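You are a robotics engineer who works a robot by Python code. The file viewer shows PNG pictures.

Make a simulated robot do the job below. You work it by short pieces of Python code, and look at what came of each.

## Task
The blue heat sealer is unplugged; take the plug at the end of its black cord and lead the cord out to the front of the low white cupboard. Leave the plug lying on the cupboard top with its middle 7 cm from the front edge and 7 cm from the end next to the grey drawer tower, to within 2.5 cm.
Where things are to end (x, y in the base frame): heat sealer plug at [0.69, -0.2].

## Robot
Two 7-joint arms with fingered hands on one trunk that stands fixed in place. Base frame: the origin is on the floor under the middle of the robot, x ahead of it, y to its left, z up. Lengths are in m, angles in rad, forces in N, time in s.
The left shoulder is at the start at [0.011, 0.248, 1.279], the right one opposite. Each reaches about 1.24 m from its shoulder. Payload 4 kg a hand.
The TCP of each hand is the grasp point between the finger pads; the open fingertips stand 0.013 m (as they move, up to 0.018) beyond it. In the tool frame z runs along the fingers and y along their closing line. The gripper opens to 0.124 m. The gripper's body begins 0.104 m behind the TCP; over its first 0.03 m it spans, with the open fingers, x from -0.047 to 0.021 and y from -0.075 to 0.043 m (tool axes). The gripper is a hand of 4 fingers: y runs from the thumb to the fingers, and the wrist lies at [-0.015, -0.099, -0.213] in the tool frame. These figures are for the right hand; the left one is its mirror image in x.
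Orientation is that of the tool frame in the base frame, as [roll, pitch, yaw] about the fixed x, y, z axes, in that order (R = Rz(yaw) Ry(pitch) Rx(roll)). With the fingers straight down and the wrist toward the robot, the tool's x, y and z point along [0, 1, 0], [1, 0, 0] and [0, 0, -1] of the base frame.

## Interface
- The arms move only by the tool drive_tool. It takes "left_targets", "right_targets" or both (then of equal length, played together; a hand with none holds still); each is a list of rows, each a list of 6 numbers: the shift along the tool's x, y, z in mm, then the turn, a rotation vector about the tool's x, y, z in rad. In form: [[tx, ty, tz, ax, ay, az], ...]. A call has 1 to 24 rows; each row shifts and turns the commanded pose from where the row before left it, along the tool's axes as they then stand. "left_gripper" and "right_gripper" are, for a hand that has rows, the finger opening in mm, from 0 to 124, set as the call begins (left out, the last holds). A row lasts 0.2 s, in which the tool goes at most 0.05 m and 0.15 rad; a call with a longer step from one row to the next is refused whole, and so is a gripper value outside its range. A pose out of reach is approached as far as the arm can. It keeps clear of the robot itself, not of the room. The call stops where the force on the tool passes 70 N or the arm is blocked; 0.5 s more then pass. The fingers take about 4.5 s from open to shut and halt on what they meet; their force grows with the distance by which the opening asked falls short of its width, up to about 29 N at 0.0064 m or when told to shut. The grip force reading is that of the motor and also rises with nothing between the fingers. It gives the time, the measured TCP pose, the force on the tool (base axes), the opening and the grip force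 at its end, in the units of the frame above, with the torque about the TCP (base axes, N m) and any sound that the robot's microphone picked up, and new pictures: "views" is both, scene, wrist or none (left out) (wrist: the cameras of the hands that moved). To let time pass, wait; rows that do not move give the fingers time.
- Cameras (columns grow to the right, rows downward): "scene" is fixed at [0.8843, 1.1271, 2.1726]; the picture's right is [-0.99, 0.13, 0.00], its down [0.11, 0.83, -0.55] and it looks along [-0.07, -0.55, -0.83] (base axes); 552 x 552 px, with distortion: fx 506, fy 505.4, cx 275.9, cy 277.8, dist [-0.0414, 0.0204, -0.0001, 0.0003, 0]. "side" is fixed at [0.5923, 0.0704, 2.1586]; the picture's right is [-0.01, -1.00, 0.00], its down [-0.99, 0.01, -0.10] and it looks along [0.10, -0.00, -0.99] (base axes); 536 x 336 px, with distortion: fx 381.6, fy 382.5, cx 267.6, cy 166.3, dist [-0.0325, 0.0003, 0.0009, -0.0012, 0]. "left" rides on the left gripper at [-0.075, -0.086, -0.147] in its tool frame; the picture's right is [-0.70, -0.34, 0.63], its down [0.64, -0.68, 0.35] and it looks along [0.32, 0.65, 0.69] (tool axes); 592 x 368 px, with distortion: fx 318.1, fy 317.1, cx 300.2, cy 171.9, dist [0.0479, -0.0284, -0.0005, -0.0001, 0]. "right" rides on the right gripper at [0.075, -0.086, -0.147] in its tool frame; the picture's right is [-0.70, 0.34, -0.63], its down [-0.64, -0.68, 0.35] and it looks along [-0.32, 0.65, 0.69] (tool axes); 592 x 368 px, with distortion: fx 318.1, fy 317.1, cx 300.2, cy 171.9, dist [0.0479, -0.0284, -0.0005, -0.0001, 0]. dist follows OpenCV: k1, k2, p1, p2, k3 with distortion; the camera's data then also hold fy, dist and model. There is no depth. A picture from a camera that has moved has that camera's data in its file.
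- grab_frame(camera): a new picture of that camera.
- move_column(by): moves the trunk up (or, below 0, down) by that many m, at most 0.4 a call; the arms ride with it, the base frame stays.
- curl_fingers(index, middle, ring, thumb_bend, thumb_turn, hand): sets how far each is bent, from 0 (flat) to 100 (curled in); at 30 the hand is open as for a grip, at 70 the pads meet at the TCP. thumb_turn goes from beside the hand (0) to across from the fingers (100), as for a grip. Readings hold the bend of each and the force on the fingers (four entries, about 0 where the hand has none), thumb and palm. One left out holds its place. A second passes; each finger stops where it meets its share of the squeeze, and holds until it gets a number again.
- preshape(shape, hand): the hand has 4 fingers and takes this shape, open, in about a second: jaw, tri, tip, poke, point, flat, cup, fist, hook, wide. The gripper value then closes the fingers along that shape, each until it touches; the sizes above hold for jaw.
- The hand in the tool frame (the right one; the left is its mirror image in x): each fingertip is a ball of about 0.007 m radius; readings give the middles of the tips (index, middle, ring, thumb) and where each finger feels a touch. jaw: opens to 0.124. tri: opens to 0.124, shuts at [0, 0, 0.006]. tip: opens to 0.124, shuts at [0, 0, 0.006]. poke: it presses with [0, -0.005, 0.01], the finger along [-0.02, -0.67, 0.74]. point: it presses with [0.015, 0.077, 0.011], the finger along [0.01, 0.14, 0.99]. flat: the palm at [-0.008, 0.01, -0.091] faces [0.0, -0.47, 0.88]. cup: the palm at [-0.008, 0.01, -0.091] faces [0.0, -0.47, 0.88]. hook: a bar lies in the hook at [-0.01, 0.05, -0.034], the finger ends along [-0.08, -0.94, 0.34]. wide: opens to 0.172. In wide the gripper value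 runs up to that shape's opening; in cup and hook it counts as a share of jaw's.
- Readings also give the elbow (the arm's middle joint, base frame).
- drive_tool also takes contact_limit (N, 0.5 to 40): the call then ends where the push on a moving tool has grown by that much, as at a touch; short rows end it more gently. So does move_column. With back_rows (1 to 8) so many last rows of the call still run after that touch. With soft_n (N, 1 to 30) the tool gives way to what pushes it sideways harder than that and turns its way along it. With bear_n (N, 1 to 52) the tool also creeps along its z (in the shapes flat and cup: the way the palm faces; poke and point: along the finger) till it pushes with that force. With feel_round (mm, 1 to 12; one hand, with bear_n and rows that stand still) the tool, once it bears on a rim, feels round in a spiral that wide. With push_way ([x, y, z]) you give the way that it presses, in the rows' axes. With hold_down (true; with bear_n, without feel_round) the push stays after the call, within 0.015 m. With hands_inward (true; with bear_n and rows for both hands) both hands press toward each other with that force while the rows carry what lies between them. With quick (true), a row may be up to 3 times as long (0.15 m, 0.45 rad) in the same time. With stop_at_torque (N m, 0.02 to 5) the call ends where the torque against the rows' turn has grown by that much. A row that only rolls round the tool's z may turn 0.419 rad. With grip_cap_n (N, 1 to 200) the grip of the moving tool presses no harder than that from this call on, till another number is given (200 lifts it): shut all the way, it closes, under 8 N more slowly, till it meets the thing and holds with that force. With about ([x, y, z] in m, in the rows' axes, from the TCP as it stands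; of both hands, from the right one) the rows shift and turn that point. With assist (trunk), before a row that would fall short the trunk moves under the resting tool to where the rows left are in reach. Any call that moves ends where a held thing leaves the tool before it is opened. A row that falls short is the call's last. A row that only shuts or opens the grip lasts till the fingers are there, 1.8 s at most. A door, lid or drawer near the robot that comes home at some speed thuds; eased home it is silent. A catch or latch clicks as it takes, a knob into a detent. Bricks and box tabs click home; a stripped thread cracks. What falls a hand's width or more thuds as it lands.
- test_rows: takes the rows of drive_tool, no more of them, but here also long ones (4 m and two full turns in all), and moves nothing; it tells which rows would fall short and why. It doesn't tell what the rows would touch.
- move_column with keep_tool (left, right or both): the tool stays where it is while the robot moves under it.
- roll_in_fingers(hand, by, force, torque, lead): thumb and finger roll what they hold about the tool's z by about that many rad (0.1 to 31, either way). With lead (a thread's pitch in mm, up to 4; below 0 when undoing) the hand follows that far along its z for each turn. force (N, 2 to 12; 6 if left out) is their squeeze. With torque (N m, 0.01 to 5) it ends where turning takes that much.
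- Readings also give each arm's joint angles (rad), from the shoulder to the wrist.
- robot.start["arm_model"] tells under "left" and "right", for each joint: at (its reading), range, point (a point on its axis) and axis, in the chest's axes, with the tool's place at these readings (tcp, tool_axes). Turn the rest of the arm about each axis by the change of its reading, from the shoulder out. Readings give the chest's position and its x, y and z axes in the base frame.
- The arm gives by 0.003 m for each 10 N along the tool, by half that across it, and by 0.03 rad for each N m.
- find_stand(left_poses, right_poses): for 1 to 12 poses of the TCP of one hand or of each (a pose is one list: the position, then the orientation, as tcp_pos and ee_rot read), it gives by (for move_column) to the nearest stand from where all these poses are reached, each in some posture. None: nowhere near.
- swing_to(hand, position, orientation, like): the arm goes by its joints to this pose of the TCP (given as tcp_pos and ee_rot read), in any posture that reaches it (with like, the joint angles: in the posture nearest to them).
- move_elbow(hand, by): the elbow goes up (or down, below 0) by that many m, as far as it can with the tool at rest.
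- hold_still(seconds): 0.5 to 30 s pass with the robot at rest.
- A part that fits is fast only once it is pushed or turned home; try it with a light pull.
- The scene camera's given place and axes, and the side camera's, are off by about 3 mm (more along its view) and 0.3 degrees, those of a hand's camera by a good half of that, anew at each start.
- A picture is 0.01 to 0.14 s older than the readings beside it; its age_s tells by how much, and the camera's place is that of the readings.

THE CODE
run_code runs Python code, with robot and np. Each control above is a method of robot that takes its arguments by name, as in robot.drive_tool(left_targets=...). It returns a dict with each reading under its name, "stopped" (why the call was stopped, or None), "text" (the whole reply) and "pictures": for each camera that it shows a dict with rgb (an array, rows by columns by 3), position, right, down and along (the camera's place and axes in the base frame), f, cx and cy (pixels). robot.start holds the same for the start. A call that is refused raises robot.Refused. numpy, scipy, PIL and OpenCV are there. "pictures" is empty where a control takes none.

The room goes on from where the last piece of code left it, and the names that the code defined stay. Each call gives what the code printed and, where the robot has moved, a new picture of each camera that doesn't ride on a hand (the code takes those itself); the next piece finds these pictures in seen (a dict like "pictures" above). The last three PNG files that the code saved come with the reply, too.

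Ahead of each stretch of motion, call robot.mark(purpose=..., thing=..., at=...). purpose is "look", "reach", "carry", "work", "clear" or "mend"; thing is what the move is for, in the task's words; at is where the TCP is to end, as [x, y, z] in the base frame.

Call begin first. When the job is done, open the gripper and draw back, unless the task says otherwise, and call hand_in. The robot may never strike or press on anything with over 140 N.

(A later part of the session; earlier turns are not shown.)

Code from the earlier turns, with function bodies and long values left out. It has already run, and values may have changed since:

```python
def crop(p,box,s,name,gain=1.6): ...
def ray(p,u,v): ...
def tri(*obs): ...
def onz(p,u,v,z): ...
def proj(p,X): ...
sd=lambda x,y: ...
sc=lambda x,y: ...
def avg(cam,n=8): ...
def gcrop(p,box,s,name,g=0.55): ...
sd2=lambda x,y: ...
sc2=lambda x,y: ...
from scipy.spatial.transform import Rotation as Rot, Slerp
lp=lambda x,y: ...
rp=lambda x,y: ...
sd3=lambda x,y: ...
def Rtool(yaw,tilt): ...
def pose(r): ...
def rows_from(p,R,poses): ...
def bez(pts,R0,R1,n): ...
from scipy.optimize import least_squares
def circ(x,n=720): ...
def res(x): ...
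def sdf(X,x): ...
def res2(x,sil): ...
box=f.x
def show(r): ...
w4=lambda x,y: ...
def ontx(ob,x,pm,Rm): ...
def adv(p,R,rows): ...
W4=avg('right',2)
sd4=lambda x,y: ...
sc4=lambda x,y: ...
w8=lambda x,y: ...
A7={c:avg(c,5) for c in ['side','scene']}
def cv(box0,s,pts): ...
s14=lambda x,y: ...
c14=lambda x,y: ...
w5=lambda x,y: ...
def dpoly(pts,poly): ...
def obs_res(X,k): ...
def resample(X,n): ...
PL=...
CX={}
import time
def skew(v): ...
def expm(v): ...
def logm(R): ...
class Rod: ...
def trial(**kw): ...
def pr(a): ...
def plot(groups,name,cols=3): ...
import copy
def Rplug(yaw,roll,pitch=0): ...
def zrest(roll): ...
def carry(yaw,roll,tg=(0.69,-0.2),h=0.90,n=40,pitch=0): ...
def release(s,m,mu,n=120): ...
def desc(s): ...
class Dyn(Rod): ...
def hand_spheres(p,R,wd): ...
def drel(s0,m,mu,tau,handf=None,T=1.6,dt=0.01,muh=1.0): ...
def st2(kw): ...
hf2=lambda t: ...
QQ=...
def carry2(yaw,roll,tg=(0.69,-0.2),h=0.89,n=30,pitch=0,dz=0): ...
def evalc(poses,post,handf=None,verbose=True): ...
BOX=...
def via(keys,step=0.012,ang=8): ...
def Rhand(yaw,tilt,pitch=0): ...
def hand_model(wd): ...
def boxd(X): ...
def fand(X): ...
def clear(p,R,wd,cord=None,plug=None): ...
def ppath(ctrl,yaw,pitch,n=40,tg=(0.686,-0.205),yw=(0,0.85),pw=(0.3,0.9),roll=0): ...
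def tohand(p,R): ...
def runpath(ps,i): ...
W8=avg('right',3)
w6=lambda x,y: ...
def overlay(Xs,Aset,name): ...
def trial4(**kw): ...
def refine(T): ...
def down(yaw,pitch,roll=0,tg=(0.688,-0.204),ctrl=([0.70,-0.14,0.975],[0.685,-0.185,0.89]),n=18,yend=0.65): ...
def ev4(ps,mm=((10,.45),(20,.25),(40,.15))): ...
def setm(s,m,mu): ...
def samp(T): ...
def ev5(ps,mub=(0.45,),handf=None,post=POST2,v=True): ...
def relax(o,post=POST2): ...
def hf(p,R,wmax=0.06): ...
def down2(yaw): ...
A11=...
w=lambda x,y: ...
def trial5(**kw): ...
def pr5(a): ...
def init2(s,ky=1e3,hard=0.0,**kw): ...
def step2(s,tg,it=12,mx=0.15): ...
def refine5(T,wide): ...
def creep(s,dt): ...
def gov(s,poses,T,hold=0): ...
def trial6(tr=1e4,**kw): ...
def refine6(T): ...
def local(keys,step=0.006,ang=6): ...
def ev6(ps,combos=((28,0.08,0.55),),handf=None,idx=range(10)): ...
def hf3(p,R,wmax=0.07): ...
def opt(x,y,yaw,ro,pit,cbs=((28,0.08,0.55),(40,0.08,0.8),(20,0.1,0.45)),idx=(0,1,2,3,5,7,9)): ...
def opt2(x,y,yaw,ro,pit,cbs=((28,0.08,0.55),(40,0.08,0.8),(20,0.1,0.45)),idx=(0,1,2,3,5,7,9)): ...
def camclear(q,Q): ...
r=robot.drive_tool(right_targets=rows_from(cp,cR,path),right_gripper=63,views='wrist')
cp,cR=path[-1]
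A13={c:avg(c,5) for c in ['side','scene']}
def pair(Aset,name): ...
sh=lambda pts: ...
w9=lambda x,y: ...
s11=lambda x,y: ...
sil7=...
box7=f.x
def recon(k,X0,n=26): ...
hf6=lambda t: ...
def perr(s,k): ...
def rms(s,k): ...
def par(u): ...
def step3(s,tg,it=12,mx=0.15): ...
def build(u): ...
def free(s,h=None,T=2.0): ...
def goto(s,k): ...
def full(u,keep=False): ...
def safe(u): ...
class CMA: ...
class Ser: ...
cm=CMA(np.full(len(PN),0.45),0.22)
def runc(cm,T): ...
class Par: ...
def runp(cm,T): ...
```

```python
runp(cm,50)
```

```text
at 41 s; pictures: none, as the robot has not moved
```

```python
runp(cm,45);cm.rep(6)
best=sorted(cm.log,key=lambda a:a[0])[:4];BX=[full(b[1],True) for b in best]
overlay([b[6][7] for b in BX],A13,'p.png');overlay([b[6][3] for b in BX],A7,'q.png');overlay([b[6][5] for b in BX],A11,'r.png')
```

```text
918 sig 0.054
35.4 [5.1, 3.1, 7.7, 5.4, 5.9, 4.9, 5.5] [[10.0, 14.0], [7.0, 15.0]] 23.6 0.0039 {'N': 9.04, 'fix': 0.0163, 'EI': 0.000787, 'g': 1.51, 'mf': 2.72, 'muc': 0.657, 'rest': 1.04, 'ky': 9.06, 'hard': 0.371, 'm': 5.73, 'mup': 0.12, 'mub': 0.342, 'tau': 0.0706, 'ty': -0.338, 'ext': 0.00607, 'k0': 2.2, 'kN': 1.43, 'kyt': 7.37}
36.0 [5.5, 3.5, 8.2, 6.1, 5.8, 4.1, 4.2] [[5.0, 16.0], [9.0, 16.0]] 23.8 0.004 {'N': 9.24, 'fix': 0.0159, 'EI': 0.00093, 'g': 1.4, 'mf': 2.15, 'muc': 0.697, 'rest': 1.12, 'ky': 9.03, 'hard': 0.267, 'm': 6.09, 'mup': 0.127, 'mub': 0.308, 'tau': 0.075, 'ty': -0.339, 'ext': 0.0069, 'k0': 2.37, 'kN': 1.43, 'kyt': 8.56}
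37.8 [3.1, 3.0, 8.5, 3.6, 8.0, 4.8, 9.0] [[4.0, 20.0], [9.0, 17.0]] 25.1 0.0036 {'N': 11.3, 'fix': 0.0179, 'EI': 0.00064, 'g': 1.96, 'mf': 3.99, 'muc': 0.681, 'rest': 0.99, 'ky': 11.2, 'hard': 0.19, 'm': 4.41, 'mup': 0.136, 'mub': 0.431, 'tau': 0.103, 'ty': -0.339, 'ext': 0.00519, 'k0': 1.64, 'kN': 1.67, 'kyt': 7.57}
38.0 [6.4, 3.5, 8.1, 4.3, 6.7, 4.6, 5.4] [[6.0, 18.0], [6.0, 21.0]] 23.4 0.0039 {'N': 9.86, 'fix': 0.0172, 'EI': 0.0008, 'g': 1.3, 'mf': 1.81, 'muc': 0.676, 'rest': 1.04, 'ky': 7.79, 'hard': 0.276, 'm': 6.54, 'mup': 0.116, 'mub': 0.317, 'tau': 0.0442, 'ty': -0.339, 'ext': 0.0059, 'k0': 1.92, 'kN': 1.75, 'kyt': 6.64}
38.2 [5.8, 3.4, 6.5, 7.3, 5.4, 5.0, 7.5] [[9.0, 14.0], [6.0, 16.0]] 23.5 0.0042 {'N': 8.97, 'fix': 0.0169, 'EI': 0.000873, 'g': 1.3, 'mf': 2.5, 'muc': 0.719, 'rest': 1.02, 'ky': 9.01, 'hard': 0.321, 'm': 5.68, 'mup': 0.135, 'mub': 0.338, 'tau': 0.0786, 'ty': -0.34, 'ext': 0.0062, 'k0': 2.21, 'kN': 1.24, 'kyt': 6.14}
38.4 [5.2, 3.8, 8.7, 7.7, 5.6, 4.2, 5.5] [[5.0, 15.0], [5.0, 17.0]] 24.5 0.004 {'N': 8.84, 'fix': 0.0148, 'EI': 0.000975, 'g': 1.24, 'mf': 2.44, 'muc': 0.811, 'rest': 1.11, 'ky': 9.06, 'hard': 0.2, 'm': 5.84, 'mup': 0.103, 'mub': 0.312, 'tau': 0.0668, 'ty': -0.339, 'ext': 0.0059, 'k0': 2.78, 'kN': 1.33, 'kyt': 8.72}
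at 41 s; pictures: p.png, q.png, r.png
```

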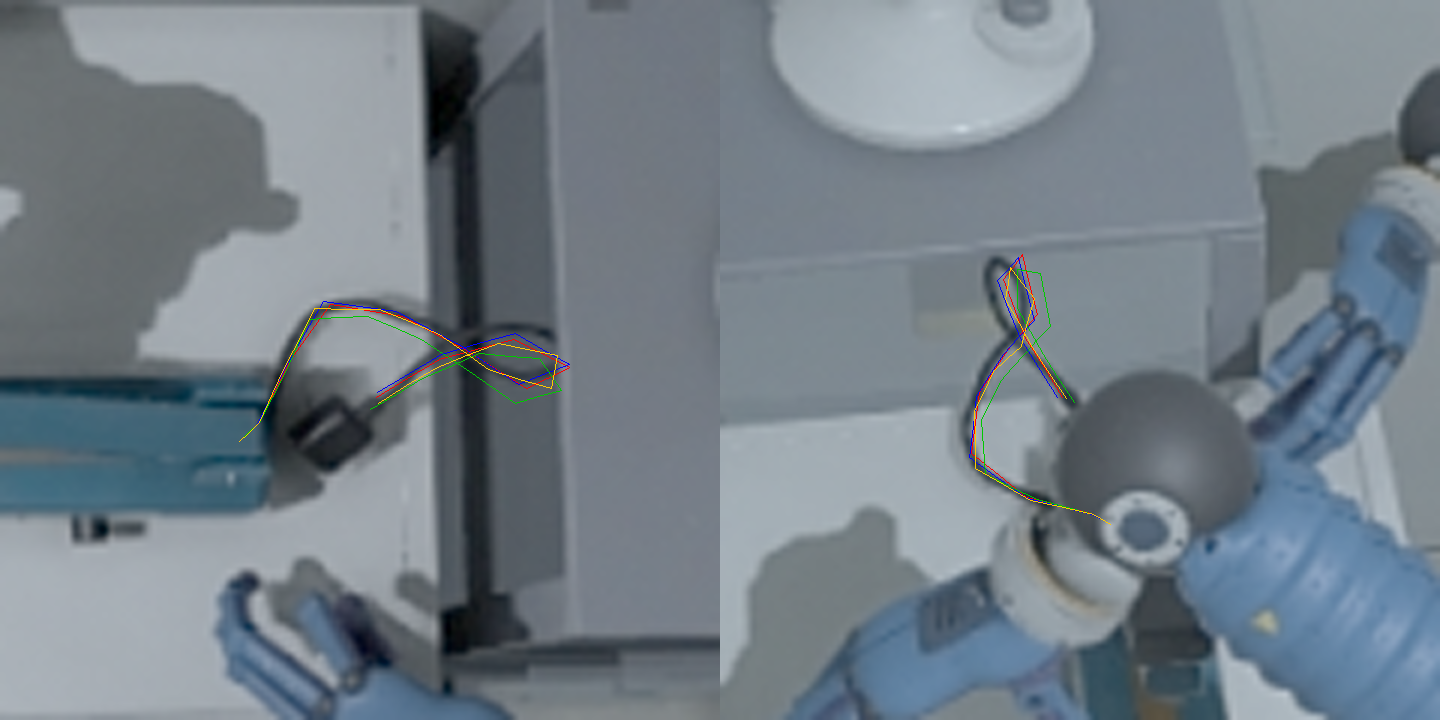

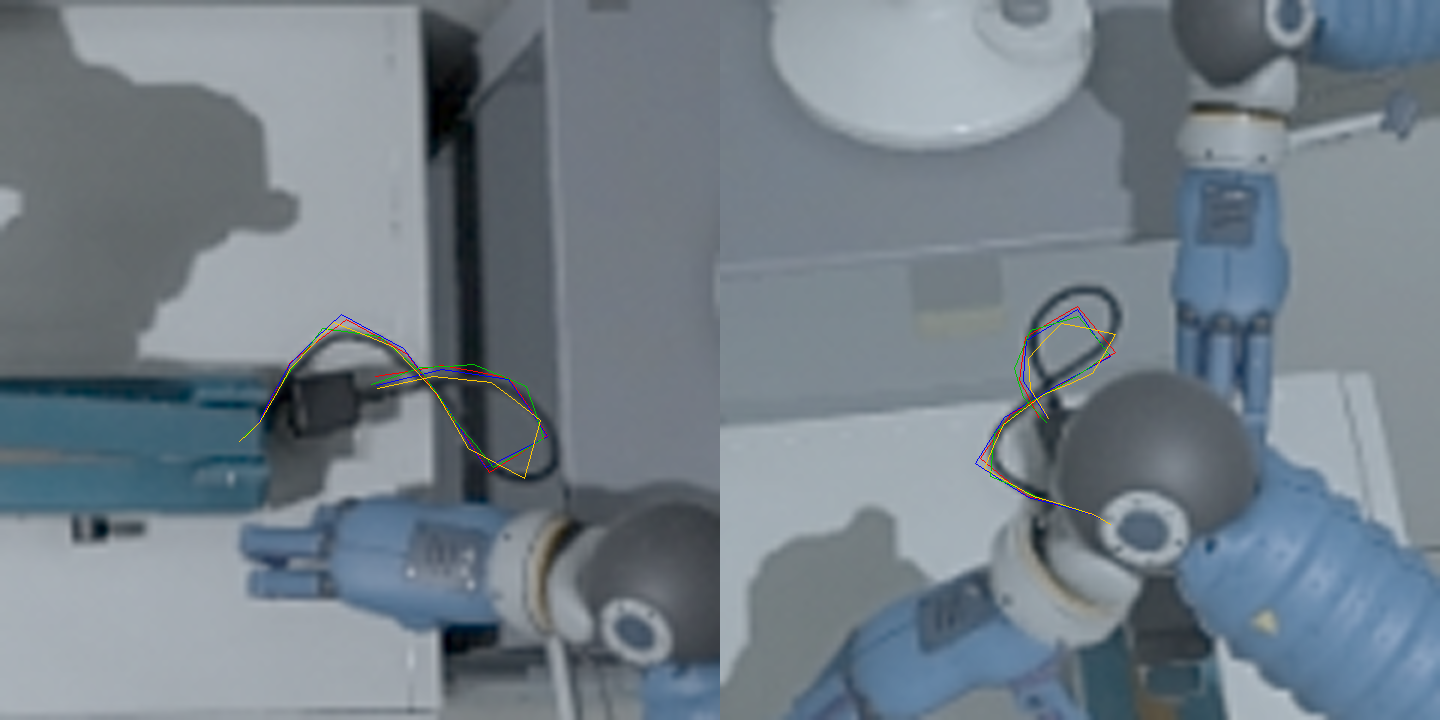

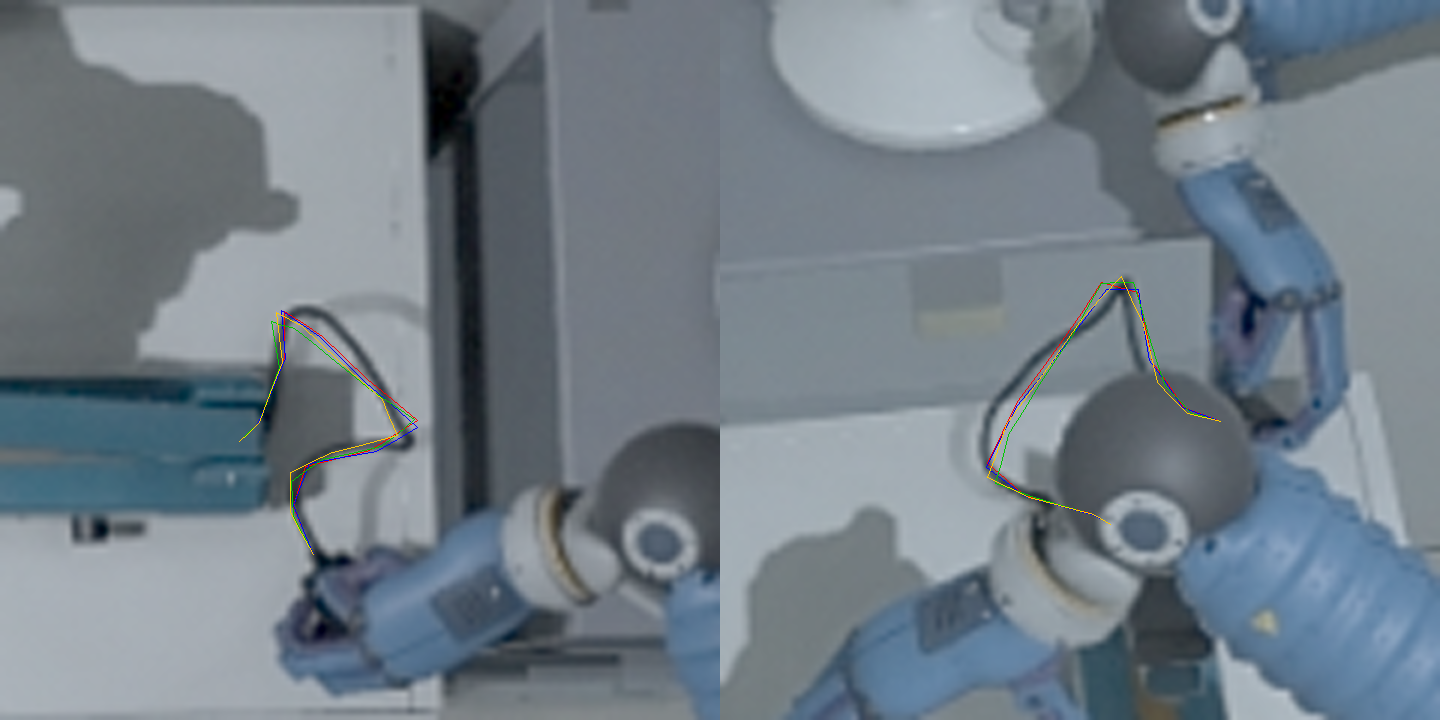

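```python
srt=sorted(cm.log,key=lambda a:a[0]);pick=[]
for c,u,r_ in srt:
    if all(np.linalg.norm(u-v)>0.33 for v in pick): pick.append(u);print(round(c,1),end=' ')
    if len(pick)==8: break
ENS=[]
for u in pick:
    s=full(u,True)[5];goto(s,7);ENS.append(s)
def keyp(keys,start=None,step=0.015,ang=9):
    keys=np.array([list(PL[7][0])+[37,-34.7,-28.4] if start is None else start]+[list(k) for k in keys],float);out=[]
    for a,b in zip(keys[:-1],keys[1:]):
        if b[2]<0.5: b[2]+=0.799-Rplug(*b[3:]).apply(QQ)[:,2].min()
        n=int(max(np.linalg.norm(b[:3]-a[:3])/step,np.abs(b[3:]-a[3:]).max()/ang))+1
        for i in range(1,n+1):
            k=a+(b-a)*i/n;out.append((k[:3],Rplug(*k[3:])))
    return out
def one(s0,ps,h=None):
    s=copy.deepcopy(s0);mx=0;mF=0
    for p,R in ps: s.step((p,R.as_matrix()));mx=max(mx,np.linalg.norm(s.M)/s.EI);mF=max(mF,np.linalg.norm(s.F)/s.EI)
    s.go(ps[-1:]);W_=np.r_[s.F,s.M]/s.EI;Xh=s.X();s=free(s,h,T=2.5);return dict(p=s.plug()[0],d=desc(s),W=W_,X=s.X(),Xh=Xh,mM=mx,mF=mF)
def ev7(ps,h=None,ens=None,v=True):
    ens=ens or ENS;o=Par().map(lambda i:one(ens[i],ps,h),list(range(len(ens))))
    if v: print('  W',np.median([a['W'] for a in o],0).round(0),'max',round(np.median([a['mF'] for a in o])),round(np.median([a['mM'] for a in o])),'err',[int(1000*np.hypot(*(a['p'][:2]-[.69,-.2]))) for a in o],[a['d'] for a in o[:3]])
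    return o
t=time.time();G_=[]
for xp,yp in [(0.65,-0.2),(0.60,-0.2),(0.55,-0.2),(0.50,-0.2),(0.65,-0.12),(0.60,-0.12),(0.55,-0.12),(0.65,-0.04),(0.60,-0.04),(0.55,-0.28),(0.5,-0.28),(0.47,-0.2)]:
    print(xp,yp);o=ev7(keyp([(0.72,-0.21,0.85,30,-25,-10),(xp,yp,0.85,30,-20,0),(0.69,-0.2,0.01,20,-20,0),(0.69,-0.2,0,20,-20,0)]));G_.append([o[0]['Xh']]+[a['X'] for a in o[:3]])
print(time.time()-t);plot(G_,'p.png',4)
```

```text
35.4 37.8 38.6 40.3 40.3 40.5 40.6 40.7 0.65 -0.2
  W [179.  50.  25.   3.  -5.  17.] max 316 27 err [97, 100, 73, 91, 78, 91, 100, 91] ['(0.787,-0.198,0.826) y1 p-5 r-47', '(0.791,-0.203,0.829) y0 p2 r-36', '(0.763,-0.197,0.817) y5 p-7 r-71']
0.6 -0.2
  W [132.  47.  27.   3.  -3.  13.] max 415 34 err [74, 65, 43, 65, 48, 64, 70, 67] ['(0.764,-0.197,0.827) y2 p-2 r-43', '(0.755,-0.203,0.829) y4 p3 r-37', '(0.733,-0.196,0.818) y9 p-9 r-69']
0.55 -0.2
  W [66. 69. 27.  1. -3.  6.] max 527 39 err [53, 49, 17, 47, 17, 44, 43, 46] ['(0.743,-0.195,0.827) y0 p-2 r-44', '(0.739,-0.206,0.829) y-1 p8 r-34', '(0.707,-0.196,0.819) y10 p-9 r-68']
0.5 -0.2
  W [ 0. 49. 34. -1. -3. -3.] max 734 47 err [28, 28, 8, 30, 16, 25, 13, 21] ['(0.717,-0.192,0.823) y-1 p-5 r-57', '(0.718,-0.205,0.828) y-2 p10 r-40', '(0.683,-0.195,0.817) y10 p-5 r-72']
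0.65 -0.12
  W [171.  66.  26.   3.  -5.  17.] max 288 27 err [89, 91, 65, 85, 69, 83, 88, 84] ['(0.779,-0.199,0.825) y1 p-2 r-52', '(0.781,-0.204,0.827) y4 p6 r-44', '(0.755,-0.198,0.817) y11 p-4 r-74']
0.6 -0.12
  W [138.  64.  26.   3.  -4.  14.] max 385 27 err [65, 61, 33, 62, 39, 60, 60, 60] ['(0.755,-0.197,0.824) y7 p-1 r-54', '(0.751,-0.203,0.826) y9 p6 r-48', '(0.723,-0.197,0.817) y15 p-6 r-72']
0.55 -0.12
  W [88. 85. 30.  2. -4. 10.] max 519 33 err [40, 32, 8, 40, 9, 36, 32, 38] ['(0.731,-0.196,0.824) y9 p-4 r-56', '(0.722,-0.204,0.825) y11 p6 r-51', '(0.698,-0.197,0.818) y15 p-7 r-71']
0.65 -0.04
  W [155.  84.  27.   3.  -6.  17.] max 315 27 err [64, 61, 37, 64, 36, 62, 64, 60] ['(0.755,-0.196,0.820) y9 p-4 r-65', '(0.751,-0.206,0.821) y16 p5 r-63', '(0.728,-0.203,0.815) y23 p0 r-77']
0.6 -0.04
  W [122.  84.  29.   3.  -5.  14.] max 445 27 err [41, 38, 11, 46, 9, 41, 37, 36] ['(0.731,-0.197,0.817) y15 p-4 r-73', '(0.728,-0.205,0.818) y15 p4 r-70', '(0.700,-0.206,0.813) y23 p0 r-90']
0.55 -0.28
  W [ 34. -53.  35.  -0.  -4.  -2.] max 680 51 err [40, 35, 4, 47, 4, 43, 31, 47] ['(0.729,-0.190,0.825) y-1 p-6 r-52', '(0.725,-0.194,0.828) y1 p-1 r-40', '(0.694,-0.202,0.815) y18 p-0 r-77']
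0.5 -0.28
  W [-29.  10.  41.  -2.  -4.  -8.] max 960 59 err [19, 20, 10, 25, 27, 10, 4, 19] ['(0.707,-0.191,0.821) y-1 p-8 r-62', '(0.709,-0.193,0.825) y-8 p3 r-51', '(0.680,-0.197,0.815) y8 p0 r-77']
0.47 -0.2
  W [-42.  54.  45.  -2.  -3.  -9.] max 946 56 err [25, 13, 11, 18, 17, 20, 8, 7] ['(0.712,-0.188,0.817) y-11 p-5 r-73', '(0.703,-0.202,0.823) y-6 p13 r-57', '(0.683,-0.191,0.818) y2 p-7 r-71']
20.168718338012695
at 41 s; pictures: p.png
```

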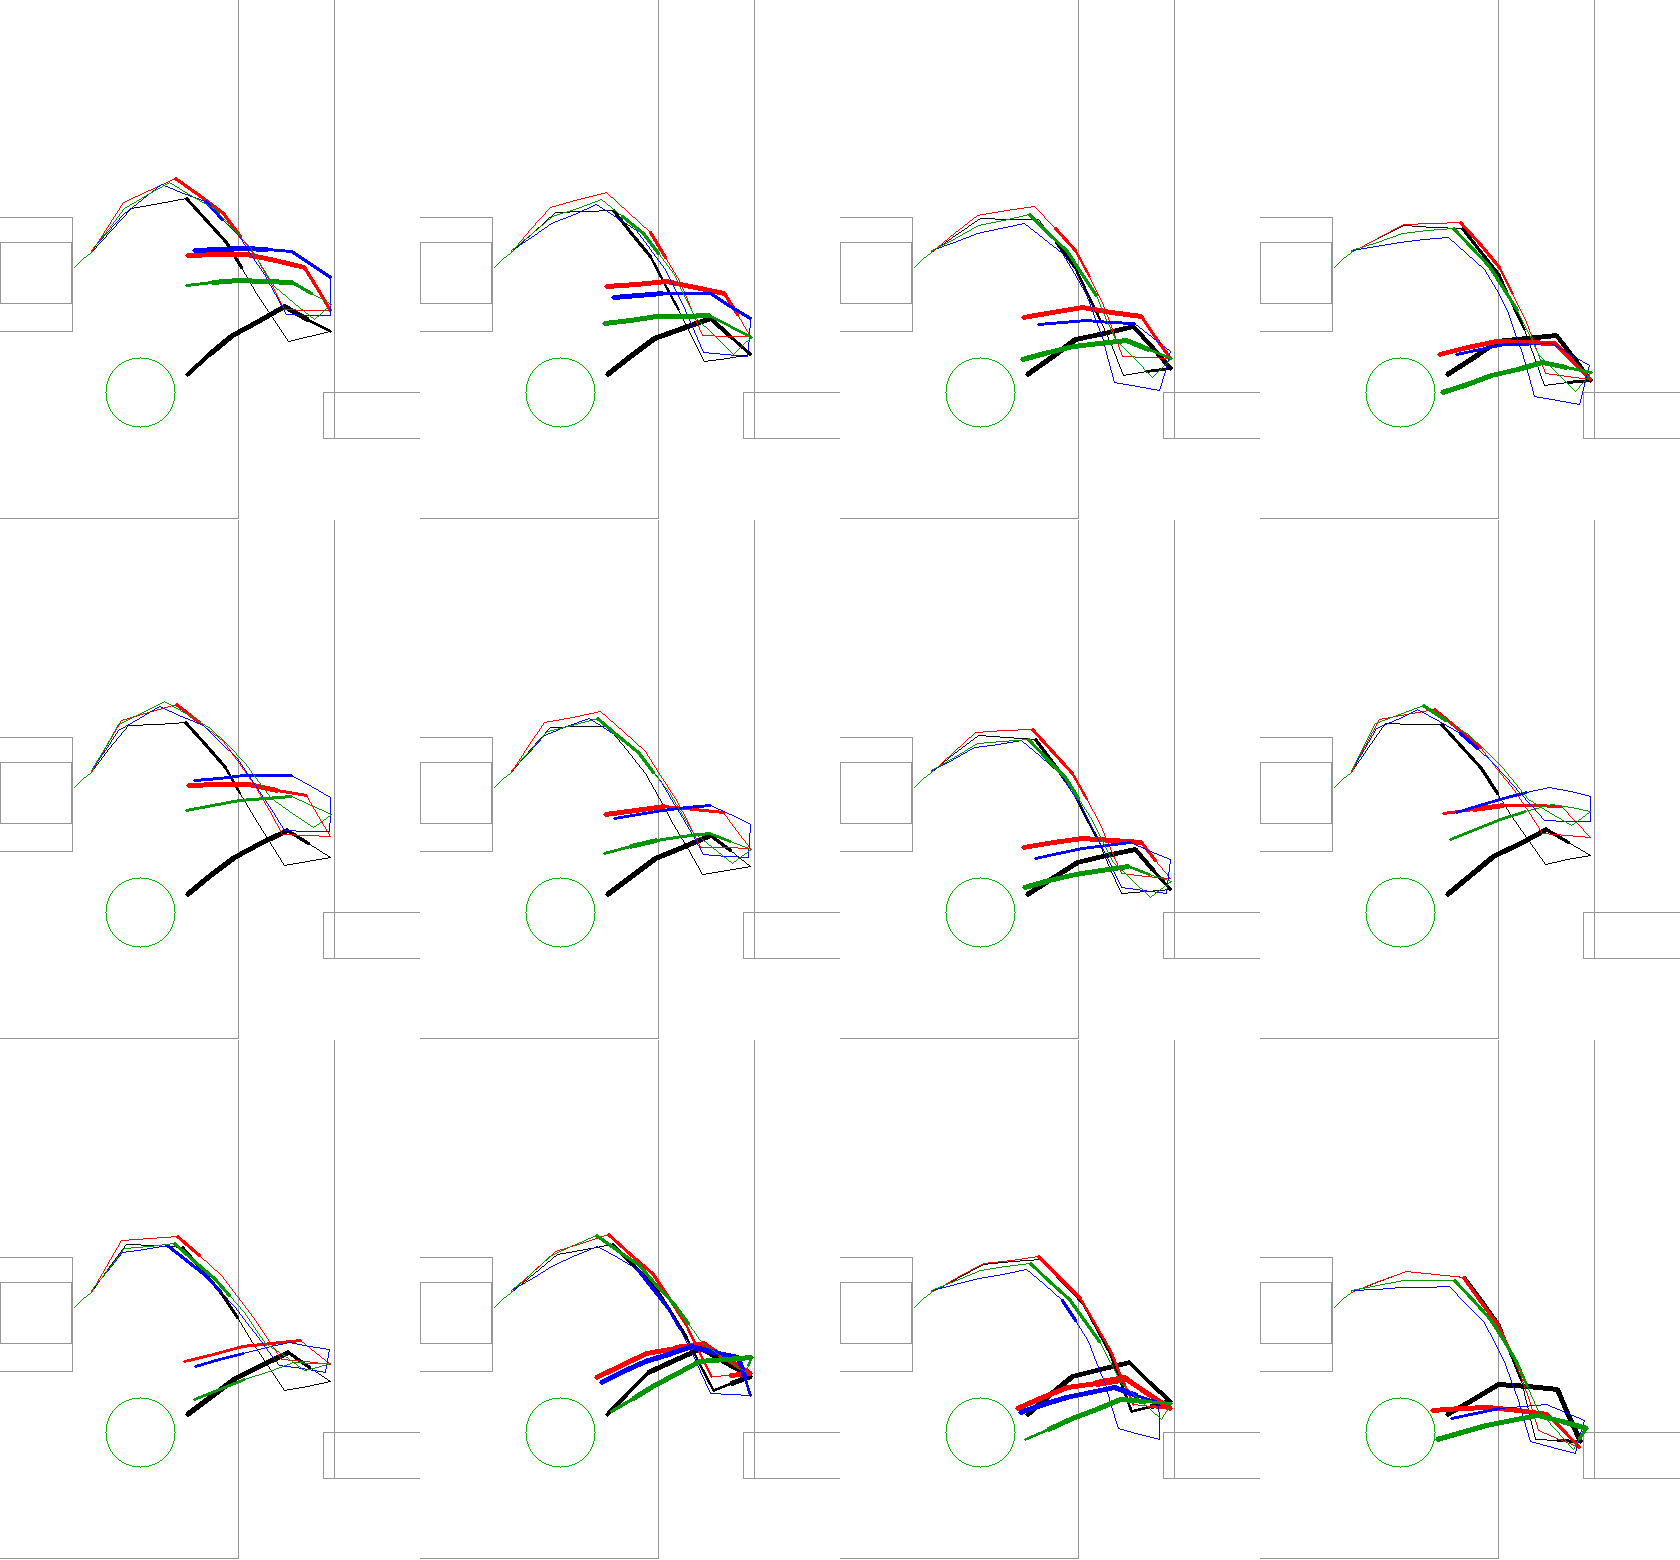

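```python
_hm=hand_model
def hand_model(wd):
    L=_hm(wd);return np.vstack([[0.001,-wd/2-.012,.008,.007],L])
def rel(t,pit,c):
    Q=Rhand(0,t,pit);return Q.inv(),np.array(c)
for t_,pit in [(-8,8),(-8,14),(-8,20),(-4,14)]:
    Rrel,inh2=rel(t_,pit,[0,0.005,0.0075 if t_==-8 else 0.006]);q,Q=tohand(*PL[7])
    tips=PL[7][1].inv().apply(q+Q.apply([[.009,.0285,.005],[-.009,.0285,.005],[0,-.025,.008]])-PL[7][0])
    print(t_,pit,q.round(3),clear(q,Q,0.054,CX[7],box7),tips.round(4).tolist())
t=time.time()
for xp,yp,yw,ro in [(0.50,-0.2,70,-20),(0.50,-0.2,100,-20),(0.50,-0.2,70,-50),(0.47,-0.2,80,-35),(0.50,-0.12,60,-35),(0.53,-0.06,40,-35),(0.50,-0.28,90,-35),(0.47,-0.25,90,-35)]:
    print(xp,yp,yw,ro);o=ev7(keyp([(0.72,-0.21,0.85,45,-35,-15),(xp,yp,0.85,yw,ro,0),(0.69,-0.2,0.01,10,-35,0),(0.69,-0.2,0,10,-35,0)]))
print(time.time()-t)
```

```text
-8 8 [ 0.773 -0.207  0.831] {'top': 5, 'sealer': 0, 'tower': 58, 'fan': 198, 'wall': 242, 'cord': 28, 'plug': 5} [[0.0236, 0.009, 0.0005], [0.0236, -0.0088, -0.002], [-0.0298, -0.0005, 0.0036]]
-8 14 [ 0.773 -0.208  0.832] {'top': 5, 'sealer': 4, 'tower': 54, 'fan': 174, 'wall': 242, 'cord': 29, 'plug': 5} [[0.0236, 0.0089, 0.0014], [0.0236, -0.0085, -0.0029], [-0.0298, -0.0009, 0.0036]]
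-8 20 [ 0.774 -0.208  0.832] {'top': 6, 'sealer': 7, 'tower': 49, 'fan': 150, 'wall': 241, 'cord': 29, 'plug': 5} [[0.0236, 0.0087, 0.0023], [0.0236, -0.0082, -0.0038], [-0.0298, -0.0013, 0.0035]]
-4 14 [ 0.774 -0.208  0.83 ] {'top': 1, 'sealer': 6, 'tower': 42, 'fan': 176, 'wall': 242, 'cord': 29, 'plug': 5} [[0.0235, 0.0089, 0.0016], [0.0235, -0.0086, -0.0028], [-0.0301, -0.0, 0.0001]]
0.5 -0.2 70 -20
  W [111. 275.  63.  -6.  -4.  16.] max 596 22 err [26, 22, 1, 33, 4, 21, 16, 15] ['(0.716,-0.195,0.818) y10 p-8 r-70', '(0.711,-0.206,0.820) y9 p6 r-66', '(0.688,-0.201,0.815) y16 p0 r-82']
0.5 -0.2 100 -20
  W [109. 250.  58.  -4.  -5.  16.] max 557 19 err [13, 12, 4, 23, 9, 11, 14, 4] ['(0.703,-0.198,0.817) y18 p-6 r-75', '(0.697,-0.210,0.816) y19 p6 r-80', '(0.687,-0.203,0.813) y19 p0 r-90']
0.5 -0.2 70 -50
  W [121. 119.  50.  -0.  -5.  14.] max 552 19 err [30, 32, 5, 38, 8, 22, 25, 19] ['(0.721,-0.201,0.816) y8 p-3 r-75', '(0.722,-0.208,0.819) y5 p7 r-69', '(0.694,-0.203,0.813) y14 p0 r-90']
0.47 -0.2 80 -35
  W [108. 266.  88.  -7.  -4.  14.] max 701 20 err [10, 12, 7, 18, 14, 7, 15, 2] ['(0.701,-0.199,0.815) y8 p-2 r-85', '(0.699,-0.209,0.817) y10 p7 r-77', '(0.682,-0.201,0.813) y13 p0 r-90']
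0.5 -0.12 60 -35
  W [112. 120.  42.   0.  -6.  13.] max 588 18 err [11, 9, 1, 20, 9, 7, 18, 5] ['(0.700,-0.205,0.813) y14 p0 r-90', '(0.700,-0.203,0.817) y11 p5 r-75', '(0.689,-0.201,0.813) y14 p0 r-90']
0.53 -0.06 40 -35
  W [115. 100.  33.   1.  -7.  13.] max 569 23 err [10, 9, 2, 19, 6, 8, 15, 4] ['(0.700,-0.204,0.814) y14 p-1 r-91', '(0.700,-0.199,0.817) y10 p5 r-77', '(0.692,-0.199,0.814) y13 p0 r-91']
0.5 -0.28 90 -35
  W [107. 268.  55.  -7.  -4.  16.] max 640 26 err [21, 16, 3, 33, 6, 22, 20, 17] ['(0.711,-0.196,0.819) y13 p-13 r-66', '(0.706,-0.203,0.822) y10 p2 r-61', '(0.687,-0.199,0.818) y21 p-10 r-69']
0.47 -0.25 90 -35
  W [101. 294.  75.  -8.  -4.  16.] max 753 22 err [9, 14, 9, 21, 17, 9, 11, 3] ['(0.699,-0.197,0.819) y13 p-12 r-72', '(0.701,-0.208,0.817) y9 p7 r-74', '(0.680,-0.200,0.814) y14 p0 r-90']
12.886075735092163
at 41 s; pictures: none, as the robot has not moved
```

```python
Rrel,inh2=rel(-8,18,[0,0.005,0.0075])
PLO=np.array([0.44,-0.25,20,-55,0.665,-0.22,-5,-58]);PHI=np.array([0.60,0.0,100,-15,0.71,-0.18,50,-20])
def plan(v):
    xp,yp,yw,ro,xf,yf,ywf,rof=v
    p,R=keyp([(xf,yf,0,ywf,rof,0)])[-1];dz=max(0,2-clear(*tohand(p,R),0.037)['top'])/1000
    ps=keyp([(0.72,-0.21,0.85,40,-35,-15),(xp,yp,0.85,yw,ro,0),(xf,yf,0.01+dz,ywf,rof,0),(xf,yf,dz,ywf,rof,0)],step=0.02)
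    q,Q=tohand(*ps[-1]);lift=max(0,2-clear(q,Q,0.06)['top'])/1000;up=0.5*np.array([0,0,1.])+0.5*Q.apply([0,0,-1.]);up/=np.linalg.norm(up)
    h=lambda t: hand_spheres(q+[0,0,lift*min(1,t/0.85)]+up*0.05*max(0,t-0.9),Q,min(0.06,0.036+0.027*t)) if t<1.6 else None
    return ps,h
def pcost(u):
    v=PLO+(PHI-PLO)*np.clip(u,0,1);ps,h=plan(v);o=[one(ENS[i],ps,h) for i in (0,1,2,3,6)]
    e=np.array([1000*np.hypot(*(a['p'][:2]-[.69,-.2])) for a in o]);W_=np.mean([a['W'] for a in o],0)
    c=np.sqrt((e**2).mean())+0.03*np.hypot(*W_[:2])+0.2*np.linalg.norm(W_[3:])+0.01*max(0,np.mean([a['mF'] for a in o])-550)+300*np.mean([a['p'][2]-.813 for a in o])+30*((u-np.clip(u,0,1))**2).sum()
    return (c,v.round(3),e.round(),W_.round(),np.mean([a['mF'] for a in o]).round())
safe_fit=safe
safe=pcost
cp2=CMA((np.array([0.51,-0.09,50,-35,0.688,-0.2,22,-45])-PLO)/(PHI-PLO),0.17,lam=12)
runp(cp2,42)
```

```text
at 41 s; pictures: none, as the robot has not moved
```

```python
runp(cp2,45)
```

```text
at 41 s; pictures: none, as the robot has not moved
```

```python
runp(cp2,45)
for c,u,r_ in sorted(cp2.log,key=lambda a:a[0])[:10]: print(round(c,1),[np.array(x).tolist() for x in r_[1:]])
print(len(cp2.log),(PLO+(PHI-PLO)*cp2.m).round(3).tolist())
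```

```text
9.9 [[0.504, -0.066, 37.316, -39.185, 0.693, -0.197, 21.666, -50.311], [4.0, 6.0, 5.0, 11.0, 6.0], [22.0, -6.0, 15.0, 0.0, -4.0, -0.0], 658.0]
10.1 [[0.49, -0.073, 55.411, -41.71, 0.694, -0.2, 23.522, -53.734], [6.0, 3.0, 9.0, 8.0, 7.0], [10.0, -9.0, 19.0, 0.0, -4.0, -1.0], 668.0]
10.3 [[0.498, -0.08, 44.42, -43.279, 0.689, -0.195, 24.438, -45.722], [6.0, 4.0, 8.0, 10.0, 5.0], [24.0, -12.0, 19.0, 0.0, -5.0, -0.0], 641.0]
10.5 [[0.503, -0.054, 47.517, -41.667, 0.694, -0.196, 26.089, -43.926], [7.0, 7.0, 10.0, 7.0, 2.0], [12.0, -13.0, 30.0, -0.0, -5.0, -1.0], 650.0]
10.5 [[0.51, -0.068, 41.128, -28.441, 0.691, -0.195, 19.201, -45.704], [4.0, 6.0, 7.0, 9.0, 6.0], [44.0, 14.0, 15.0, 0.0, -5.0, 3.0], 646.0]
10.7 [[0.501, -0.07, 47.175, -48.97, 0.692, -0.194, 23.322, -46.353], [5.0, 7.0, 8.0, 10.0, 6.0], [24.0, -8.0, 21.0, 0.0, -5.0, -0.0], 627.0]
10.7 [[0.505, -0.053, 35.241, -41.767, 0.699, -0.199, 16.5, -52.999], [3.0, 7.0, 7.0, 11.0, 6.0], [23.0, 4.0, 17.0, 1.0, -4.0, 0.0], 670.0]
10.8 [[0.491, -0.092, 56.713, -43.247, 0.697, -0.194, 24.69, -42.618], [5.0, 7.0, 6.0, 12.0, 6.0], [14.0, -20.0, 29.0, -0.0, -5.0, -1.0], 655.0]
10.9 [[0.498, -0.079, 54.559, -40.587, 0.696, -0.192, 20.13, -44.232], [3.0, 9.0, 9.0, 9.0, 5.0], [30.0, -2.0, 28.0, -0.0, -5.0, 1.0], 645.0]
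11.3 [[0.497, -0.064, 46.5, -36.657, 0.691, -0.196, 24.801, -43.395], [9.0, 5.0, 11.0, 6.0, 6.0], [16.0, -7.0, 29.0, -0.0, -5.0, -1.0], 674.0]
156 [0.498, -0.067, 46.872, -42.885, 0.693, -0.195, 23.062, -45.68]
at 41 s; pictures: none, as the robot has not moved
```

```python
w8_=lambda x,y:(W8,(x+.5)/2-.5,(y+.5)/2-.5);w4_=lambda x,y:(W4,(x+.5)/2-.5,(y+.5)/2-.5)
print('ear front top',tri(w8_(453,348),w4_(393,213)),'ear back top',tri(w8_(565,241),w4_(523,248)),'ear foot',tri(w8_(370,445),w4_(330,276)),'base corner',tri(w8_(312,512),w4_(268,280)),'base bottom',tri(w8_(258,587),w4_(212,350)))
BOX[1]=(np.array([0.731,-0.158,0.7]),np.array([0.815,0.16,0.862]));BOX[4]=(np.array([0.750,-0.153,0.8]),np.array([0.80,-0.10,0.897]))
BC=np.array([(a+b)/2 for a,b in BOX]);BH=np.array([(b-a)/2 for a,b in BOX])
for dy in (0,-8,-15):
  for t_,pit in [(-8,14),(-8,22)]:
    Q=PL[7][1]*Rhand(dy,t_,pit);q=PL[7][0]-Q.apply([0.001,0.005,0.0075])
    tips=PL[7][1].inv().apply(q+Q.apply([[.009,.0285,.005],[-.009,.0285,.005],[0,-.025,.008]])-PL[7][0])
    print(dy,t_,pit,q.round(3),clear(q,Q,0.054,CX[7],box7),tips.round(4).tolist(),Q.apply([0,0,1]).round(2))
```

```text
ear front top (array([ 0.7528, -0.1526,  0.8954]), [0.0008, 0.0008]) ear back top (array([ 0.7952, -0.1527,  0.8957]), [0.0008, 0.0008]) ear foot (array([ 0.7504, -0.1523,  0.8597]), [0.0012, 0.0012]) base corner (array([ 0.7358, -0.1533,  0.8536]), [0.0009, 0.0009]) base bottom (array([ 0.734 , -0.1547,  0.8079]), [0.0007, 0.0007])
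0 -8 14 [ 0.774 -0.209  0.832] {'top': 6, 'sealer': 2, 'tower': 53, 'fan': 173, 'wall': 241, 'cord': 29, 'plug': 5} [[0.0236, 0.008, 0.0012], [0.0236, -0.0095, -0.0032], [-0.0298, -0.0019, 0.0033]] [ 0.47  0.1  -0.88]
0 -8 22 [ 0.775 -0.209  0.832] {'top': 6, 'sealer': 6, 'tower': 48, 'fan': 141, 'wall': 240, 'cord': 30, 'plug': 5} [[0.0236, 0.0077, 0.0023], [0.0236, -0.009, -0.0045], [-0.0298, -0.0023, 0.003]] [ 0.37  0.19 -0.91]
-8 -8 14 [ 0.774 -0.208  0.831] {'top': 3, 'sealer': 8, 'tower': 48, 'fan': 184, 'wall': 240, 'cord': 26, 'plug': 3} [[0.0245, 0.0046, 0.0012], [0.0221, -0.0127, -0.0032], [-0.0297, 0.0023, 0.0033]] [ 0.48  0.14 -0.87]
-8 -8 22 [ 0.774 -0.209  0.831] {'top': 3, 'sealer': 10, 'tower': 39, 'fan': 154, 'wall': 239, 'cord': 27, 'plug': 4} [[0.0245, 0.0044, 0.0023], [0.0221, -0.0122, -0.0045], [-0.0298, 0.0019, 0.003]] [ 0.39  0.24 -0.89]
-15 -8 14 [ 0.773 -0.208  0.831] {'top': 1, 'sealer': 12, 'tower': 43, 'fan': 195, 'wall': 239, 'cord': 22, 'plug': 2} [[0.0249, 0.0016, 0.0012], [0.0204, -0.0153, -0.0032], [-0.0292, 0.0059, 0.0033]] [ 0.49  0.17 -0.86]
-15 -8 22 [ 0.774 -0.209  0.831] {'top': 1, 'sealer': 15, 'tower': 32, 'fan': 166, 'wall': 238, 'cord': 23, 'plug': 2} [[0.0248, 0.0013, 0.0023], [0.0205, -0.0148, -0.0045], [-0.0294, 0.0055, 0.003]] [ 0.4   0.28 -0.87]
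at 41 s; pictures: none, as the robot has not moved
```

```python
BOX[1]=(np.array([0.732,-0.155,0.7]),np.array([0.815,0.16,0.860]))
BC=np.array([(a+b)/2 for a,b in BOX]);BH=np.array([(b-a)/2 for a,b in BOX])
pm,Rm=pose(r);print('off',cp-pm)
Qg=PL[7][1]*Rhand(-3,-8,20);qg=PL[7][0]-Qg.apply([0,0.005,0.0075]);az=Qg.apply([0,0,1])
n=12;pk=bez([pm,pm+[0.005,-0.005,0.045],qg-az*0.085+[0,-0.004,0],qg-az*0.03,qg],cR,Qg,n)
sl=Slerp([0,1],Rot.concatenate([cR,Qg]));pk=[(p,sl(u)) for (p,_),u in zip(pk,[.02,.09,.2,.35,.5,.65,.8,.92,.98,1,1,1])]
ok=True
for p,R in pk:
    c=clear(p,R,0.056,CX[7],box7);print(p.round(3),c);ok&=min(c.values())>=2
offn=np.array([0.001,-0.0015,-0.0045]);off=cp-pm
path=[(p+off+(offn-off)*min(1,(i+1)/3),R) for i,(p,R) in enumerate(pk)]
if ok:
    robot.mark(purpose='mend',thing='heat sealer plug',at=qg.round(3).tolist())
    r=robot.drive_tool(right_targets=rows_from(cp,cR,path),right_gripper=55,views='wrist');cp,cR=path[-1];show(r)
    W14=avg('right',3);gcrop(W14,(0,0,592,368),2,'w.png',0.55)
    pm,Rm=pose(r);print('plug in tool',Rm.inv().apply(box7[:3]-pm))
```

```text
off [ 0.00095192 -0.00250042 -0.00542017]
[ 0.68  -0.181  0.837] {'top': 9, 'sealer': 32, 'tower': 65, 'fan': 258, 'wall': 350, 'cord': 92, 'plug': 66}
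[ 0.683 -0.183  0.846] {'top': 17, 'sealer': 29, 'tower': 67, 'fan': 252, 'wall': 346, 'cord': 93, 'plug': 66}
[ 0.688 -0.187  0.857] {'top': 27, 'sealer': 25, 'tower': 69, 'fan': 242, 'wall': 339, 'cord': 94, 'plug': 65}
[ 0.697 -0.193  0.867] {'top': 37, 'sealer': 24, 'tower': 73, 'fan': 229, 'wall': 327, 'cord': 94, 'plug': 64}
[ 0.709 -0.2    0.875] {'top': 45, 'sealer': 23, 'tower': 75, 'fan': 212, 'wall': 313, 'cord': 88, 'plug': 62}
[ 0.723 -0.207  0.879] {'top': 49, 'sealer': 19, 'tower': 76, 'fan': 194, 'wall': 296, 'cord': 75, 'plug': 54}
[ 0.739 -0.212  0.876] {'top': 47, 'sealer': 16, 'tower': 75, 'fan': 175, 'wall': 278, 'cord': 58, 'plug': 41}
[ 0.752 -0.214  0.867] {'top': 39, 'sealer': 15, 'tower': 71, 'fan': 162, 'wall': 263, 'cord': 43, 'plug': 25}
[ 0.761 -0.213  0.856] {'top': 28, 'sealer': 14, 'tower': 63, 'fan': 156, 'wall': 253, 'cord': 33, 'plug': 13}
[ 0.767 -0.211  0.845] {'top': 18, 'sealer': 11, 'tower': 56, 'fan': 154, 'wall': 246, 'cord': 29, 'plug': 7}
[ 0.771 -0.21   0.837] {'top': 9, 'sealer': 8, 'tower': 50, 'fan': 154, 'wall': 242, 'cord': 29, 'plug': 6}
[ 0.774 -0.208  0.832] {'top': 4, 'sealer': 7, 'tower': 46, 'fan': 154, 'wall': 240, 'cord': 30, 'plug': 6}
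stopped None
time_s: 44.0
right_tcp_pos: [0.7727, -0.2069, 0.8312]
right_ee_rot: [2.712, 0.177, 2.382]
right_force: [-0.3, 0.4, 0.5]
right_ft_torque: [-0.01, -0.02, 0.0]
right_grip_width: 0.0559
right_grip_force: 0.1
right_shape: tri
right_bend: [52.0, 52.0, 95.0, 52.0, 100.0]
right_finger forces: [0.0, 0.0, 0.0, 0.0, 0.1, 0.0]
right_fingertips: [[0.0092, 0.0338, 0.004], [-0.0084, 0.0342, 0.0057], [-0.0232, -0.0105, -0.067], [-0.0002, -0.0356, 0.0065]]
right_joint angles: [0.346, 0.473, -0.291, 1.761, 0.96, -0.908, -0.616]
right_elbow: [0.1992, -0.474, 0.8518]
right joints allow a turn about the tool's z of: [1.047, -3.142]
plug in tool [-0.00188451  0.00465412  0.00728694]
at 44 s; pictures: scene, side, w.png
```

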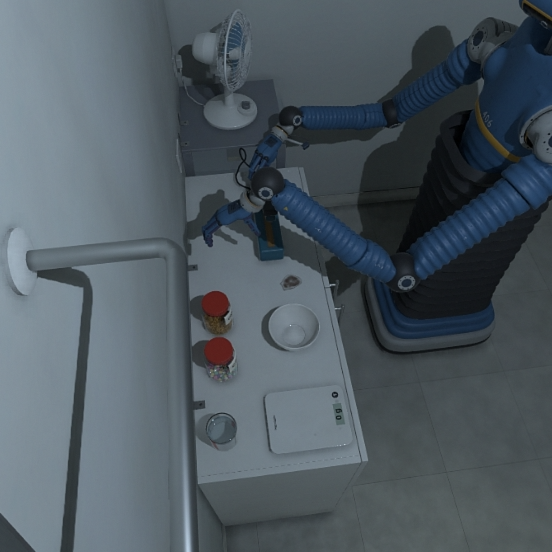

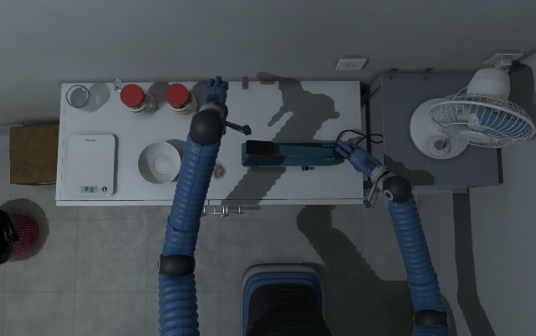

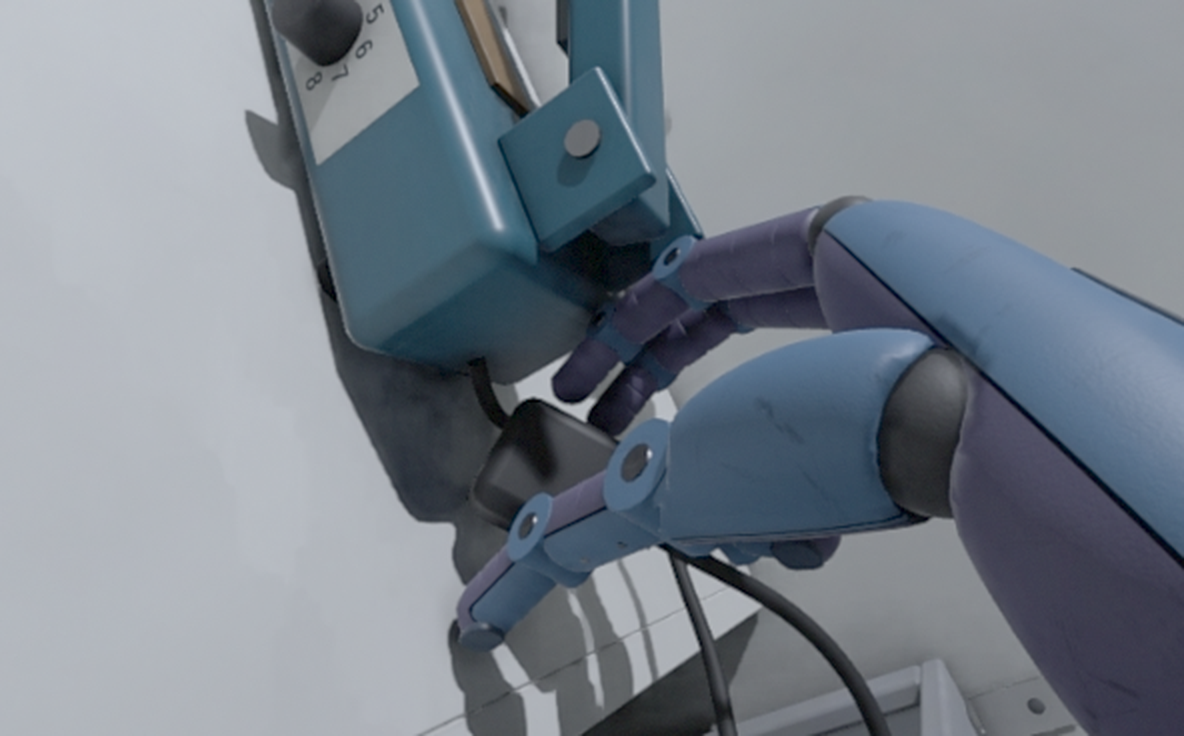

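```python
w=lambda x,y:(W14,(x+.5)/2-.5,(y+.5)/2-.5)
sil8=[w(*q) for q in [(531,398),(516,408),(497,441),(481,470),(471,494),(480,511),(500,526),(560,410),(600,429)]]
f=least_squares(lambda x:res2(np.r_[x,box[6:]],sil7+sil8),box7,x_scale=[.01]*3+[.3]*3)
Rq=Rot.from_euler('xyz',f.x[3:]);print(f.x[:3].round(4),Rq.as_euler('ZXY',degrees=True).round(1),np.abs(f.fun).max())
tips=Rq.inv().apply(pm+Rm.apply([[.009,.0285,.005],[-.009,.0285,.005],[0,-.025,.008]])-f.x[:3]);print(tips.round(4))
if np.abs(tips[:2,2]).max()<0.0075:
    rows=[[-0.8,0,0.5,0,0,0],[-0.8,0,0.5,0,0,0]]+[[0]*6]*3
    r=robot.drive_tool(right_targets=rows,right_gripper=18,grip_cap_n=13,views='wrist');cp,cR=adv(cp,cR,rows);show(r)
    W15=avg('right',3);gcrop(W15,(220,180,360,300),7,'w.png',0.45)
```

```text
[ 0.7802 -0.2031  0.827 ] [ 35.9 -29.7 -34.9] 0.0010407790901421545
[[ 0.0238  0.0093  0.0038]
 [ 0.0231 -0.0074 -0.0029]
 [-0.03    0.0018  0.0038]]
stopped None
time_s: 45.9
right_tcp_pos: [0.7744, -0.209, 0.8314]
right_ee_rot: [2.712, 0.177, 2.382]
right_force: [0.1, 0.9, 1.2]
right_mean force: [-0.25, 0.55, -0.24]
right_ft_torque: [-0.01, -0.02, 0.03]
right_grip_width: 0.0397
right_grip_force: 13.2
right_shape: tri
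right_bend: [58.0, 57.0, 100.0, 57.0, 100.0]
right_finger forces: [5.5, 6.3, 0.1, 0.0, 11.9, 0.0]
right_fingertips: [[0.0088, 0.0256, 0.0049], [-0.0086, 0.0272, 0.0052], [-0.0238, -0.0078, -0.0792], [-0.0001, -0.0274, 0.0076]]
right_touch: [[0.0087, 0.0209, 0.0058], [-0.0092, 0.022, 0.005], -, [0.0009, -0.0159, -0.004]]
right_joint angles: [0.347, 0.475, -0.291, 1.758, 0.965, -0.906, -0.62]
right_elbow: [0.2, -0.4776, 0.8485]
right joints allow a turn about the tool's z of: [1.047, -3.142]
at 46 s; pictures: scene, side, w.png
```

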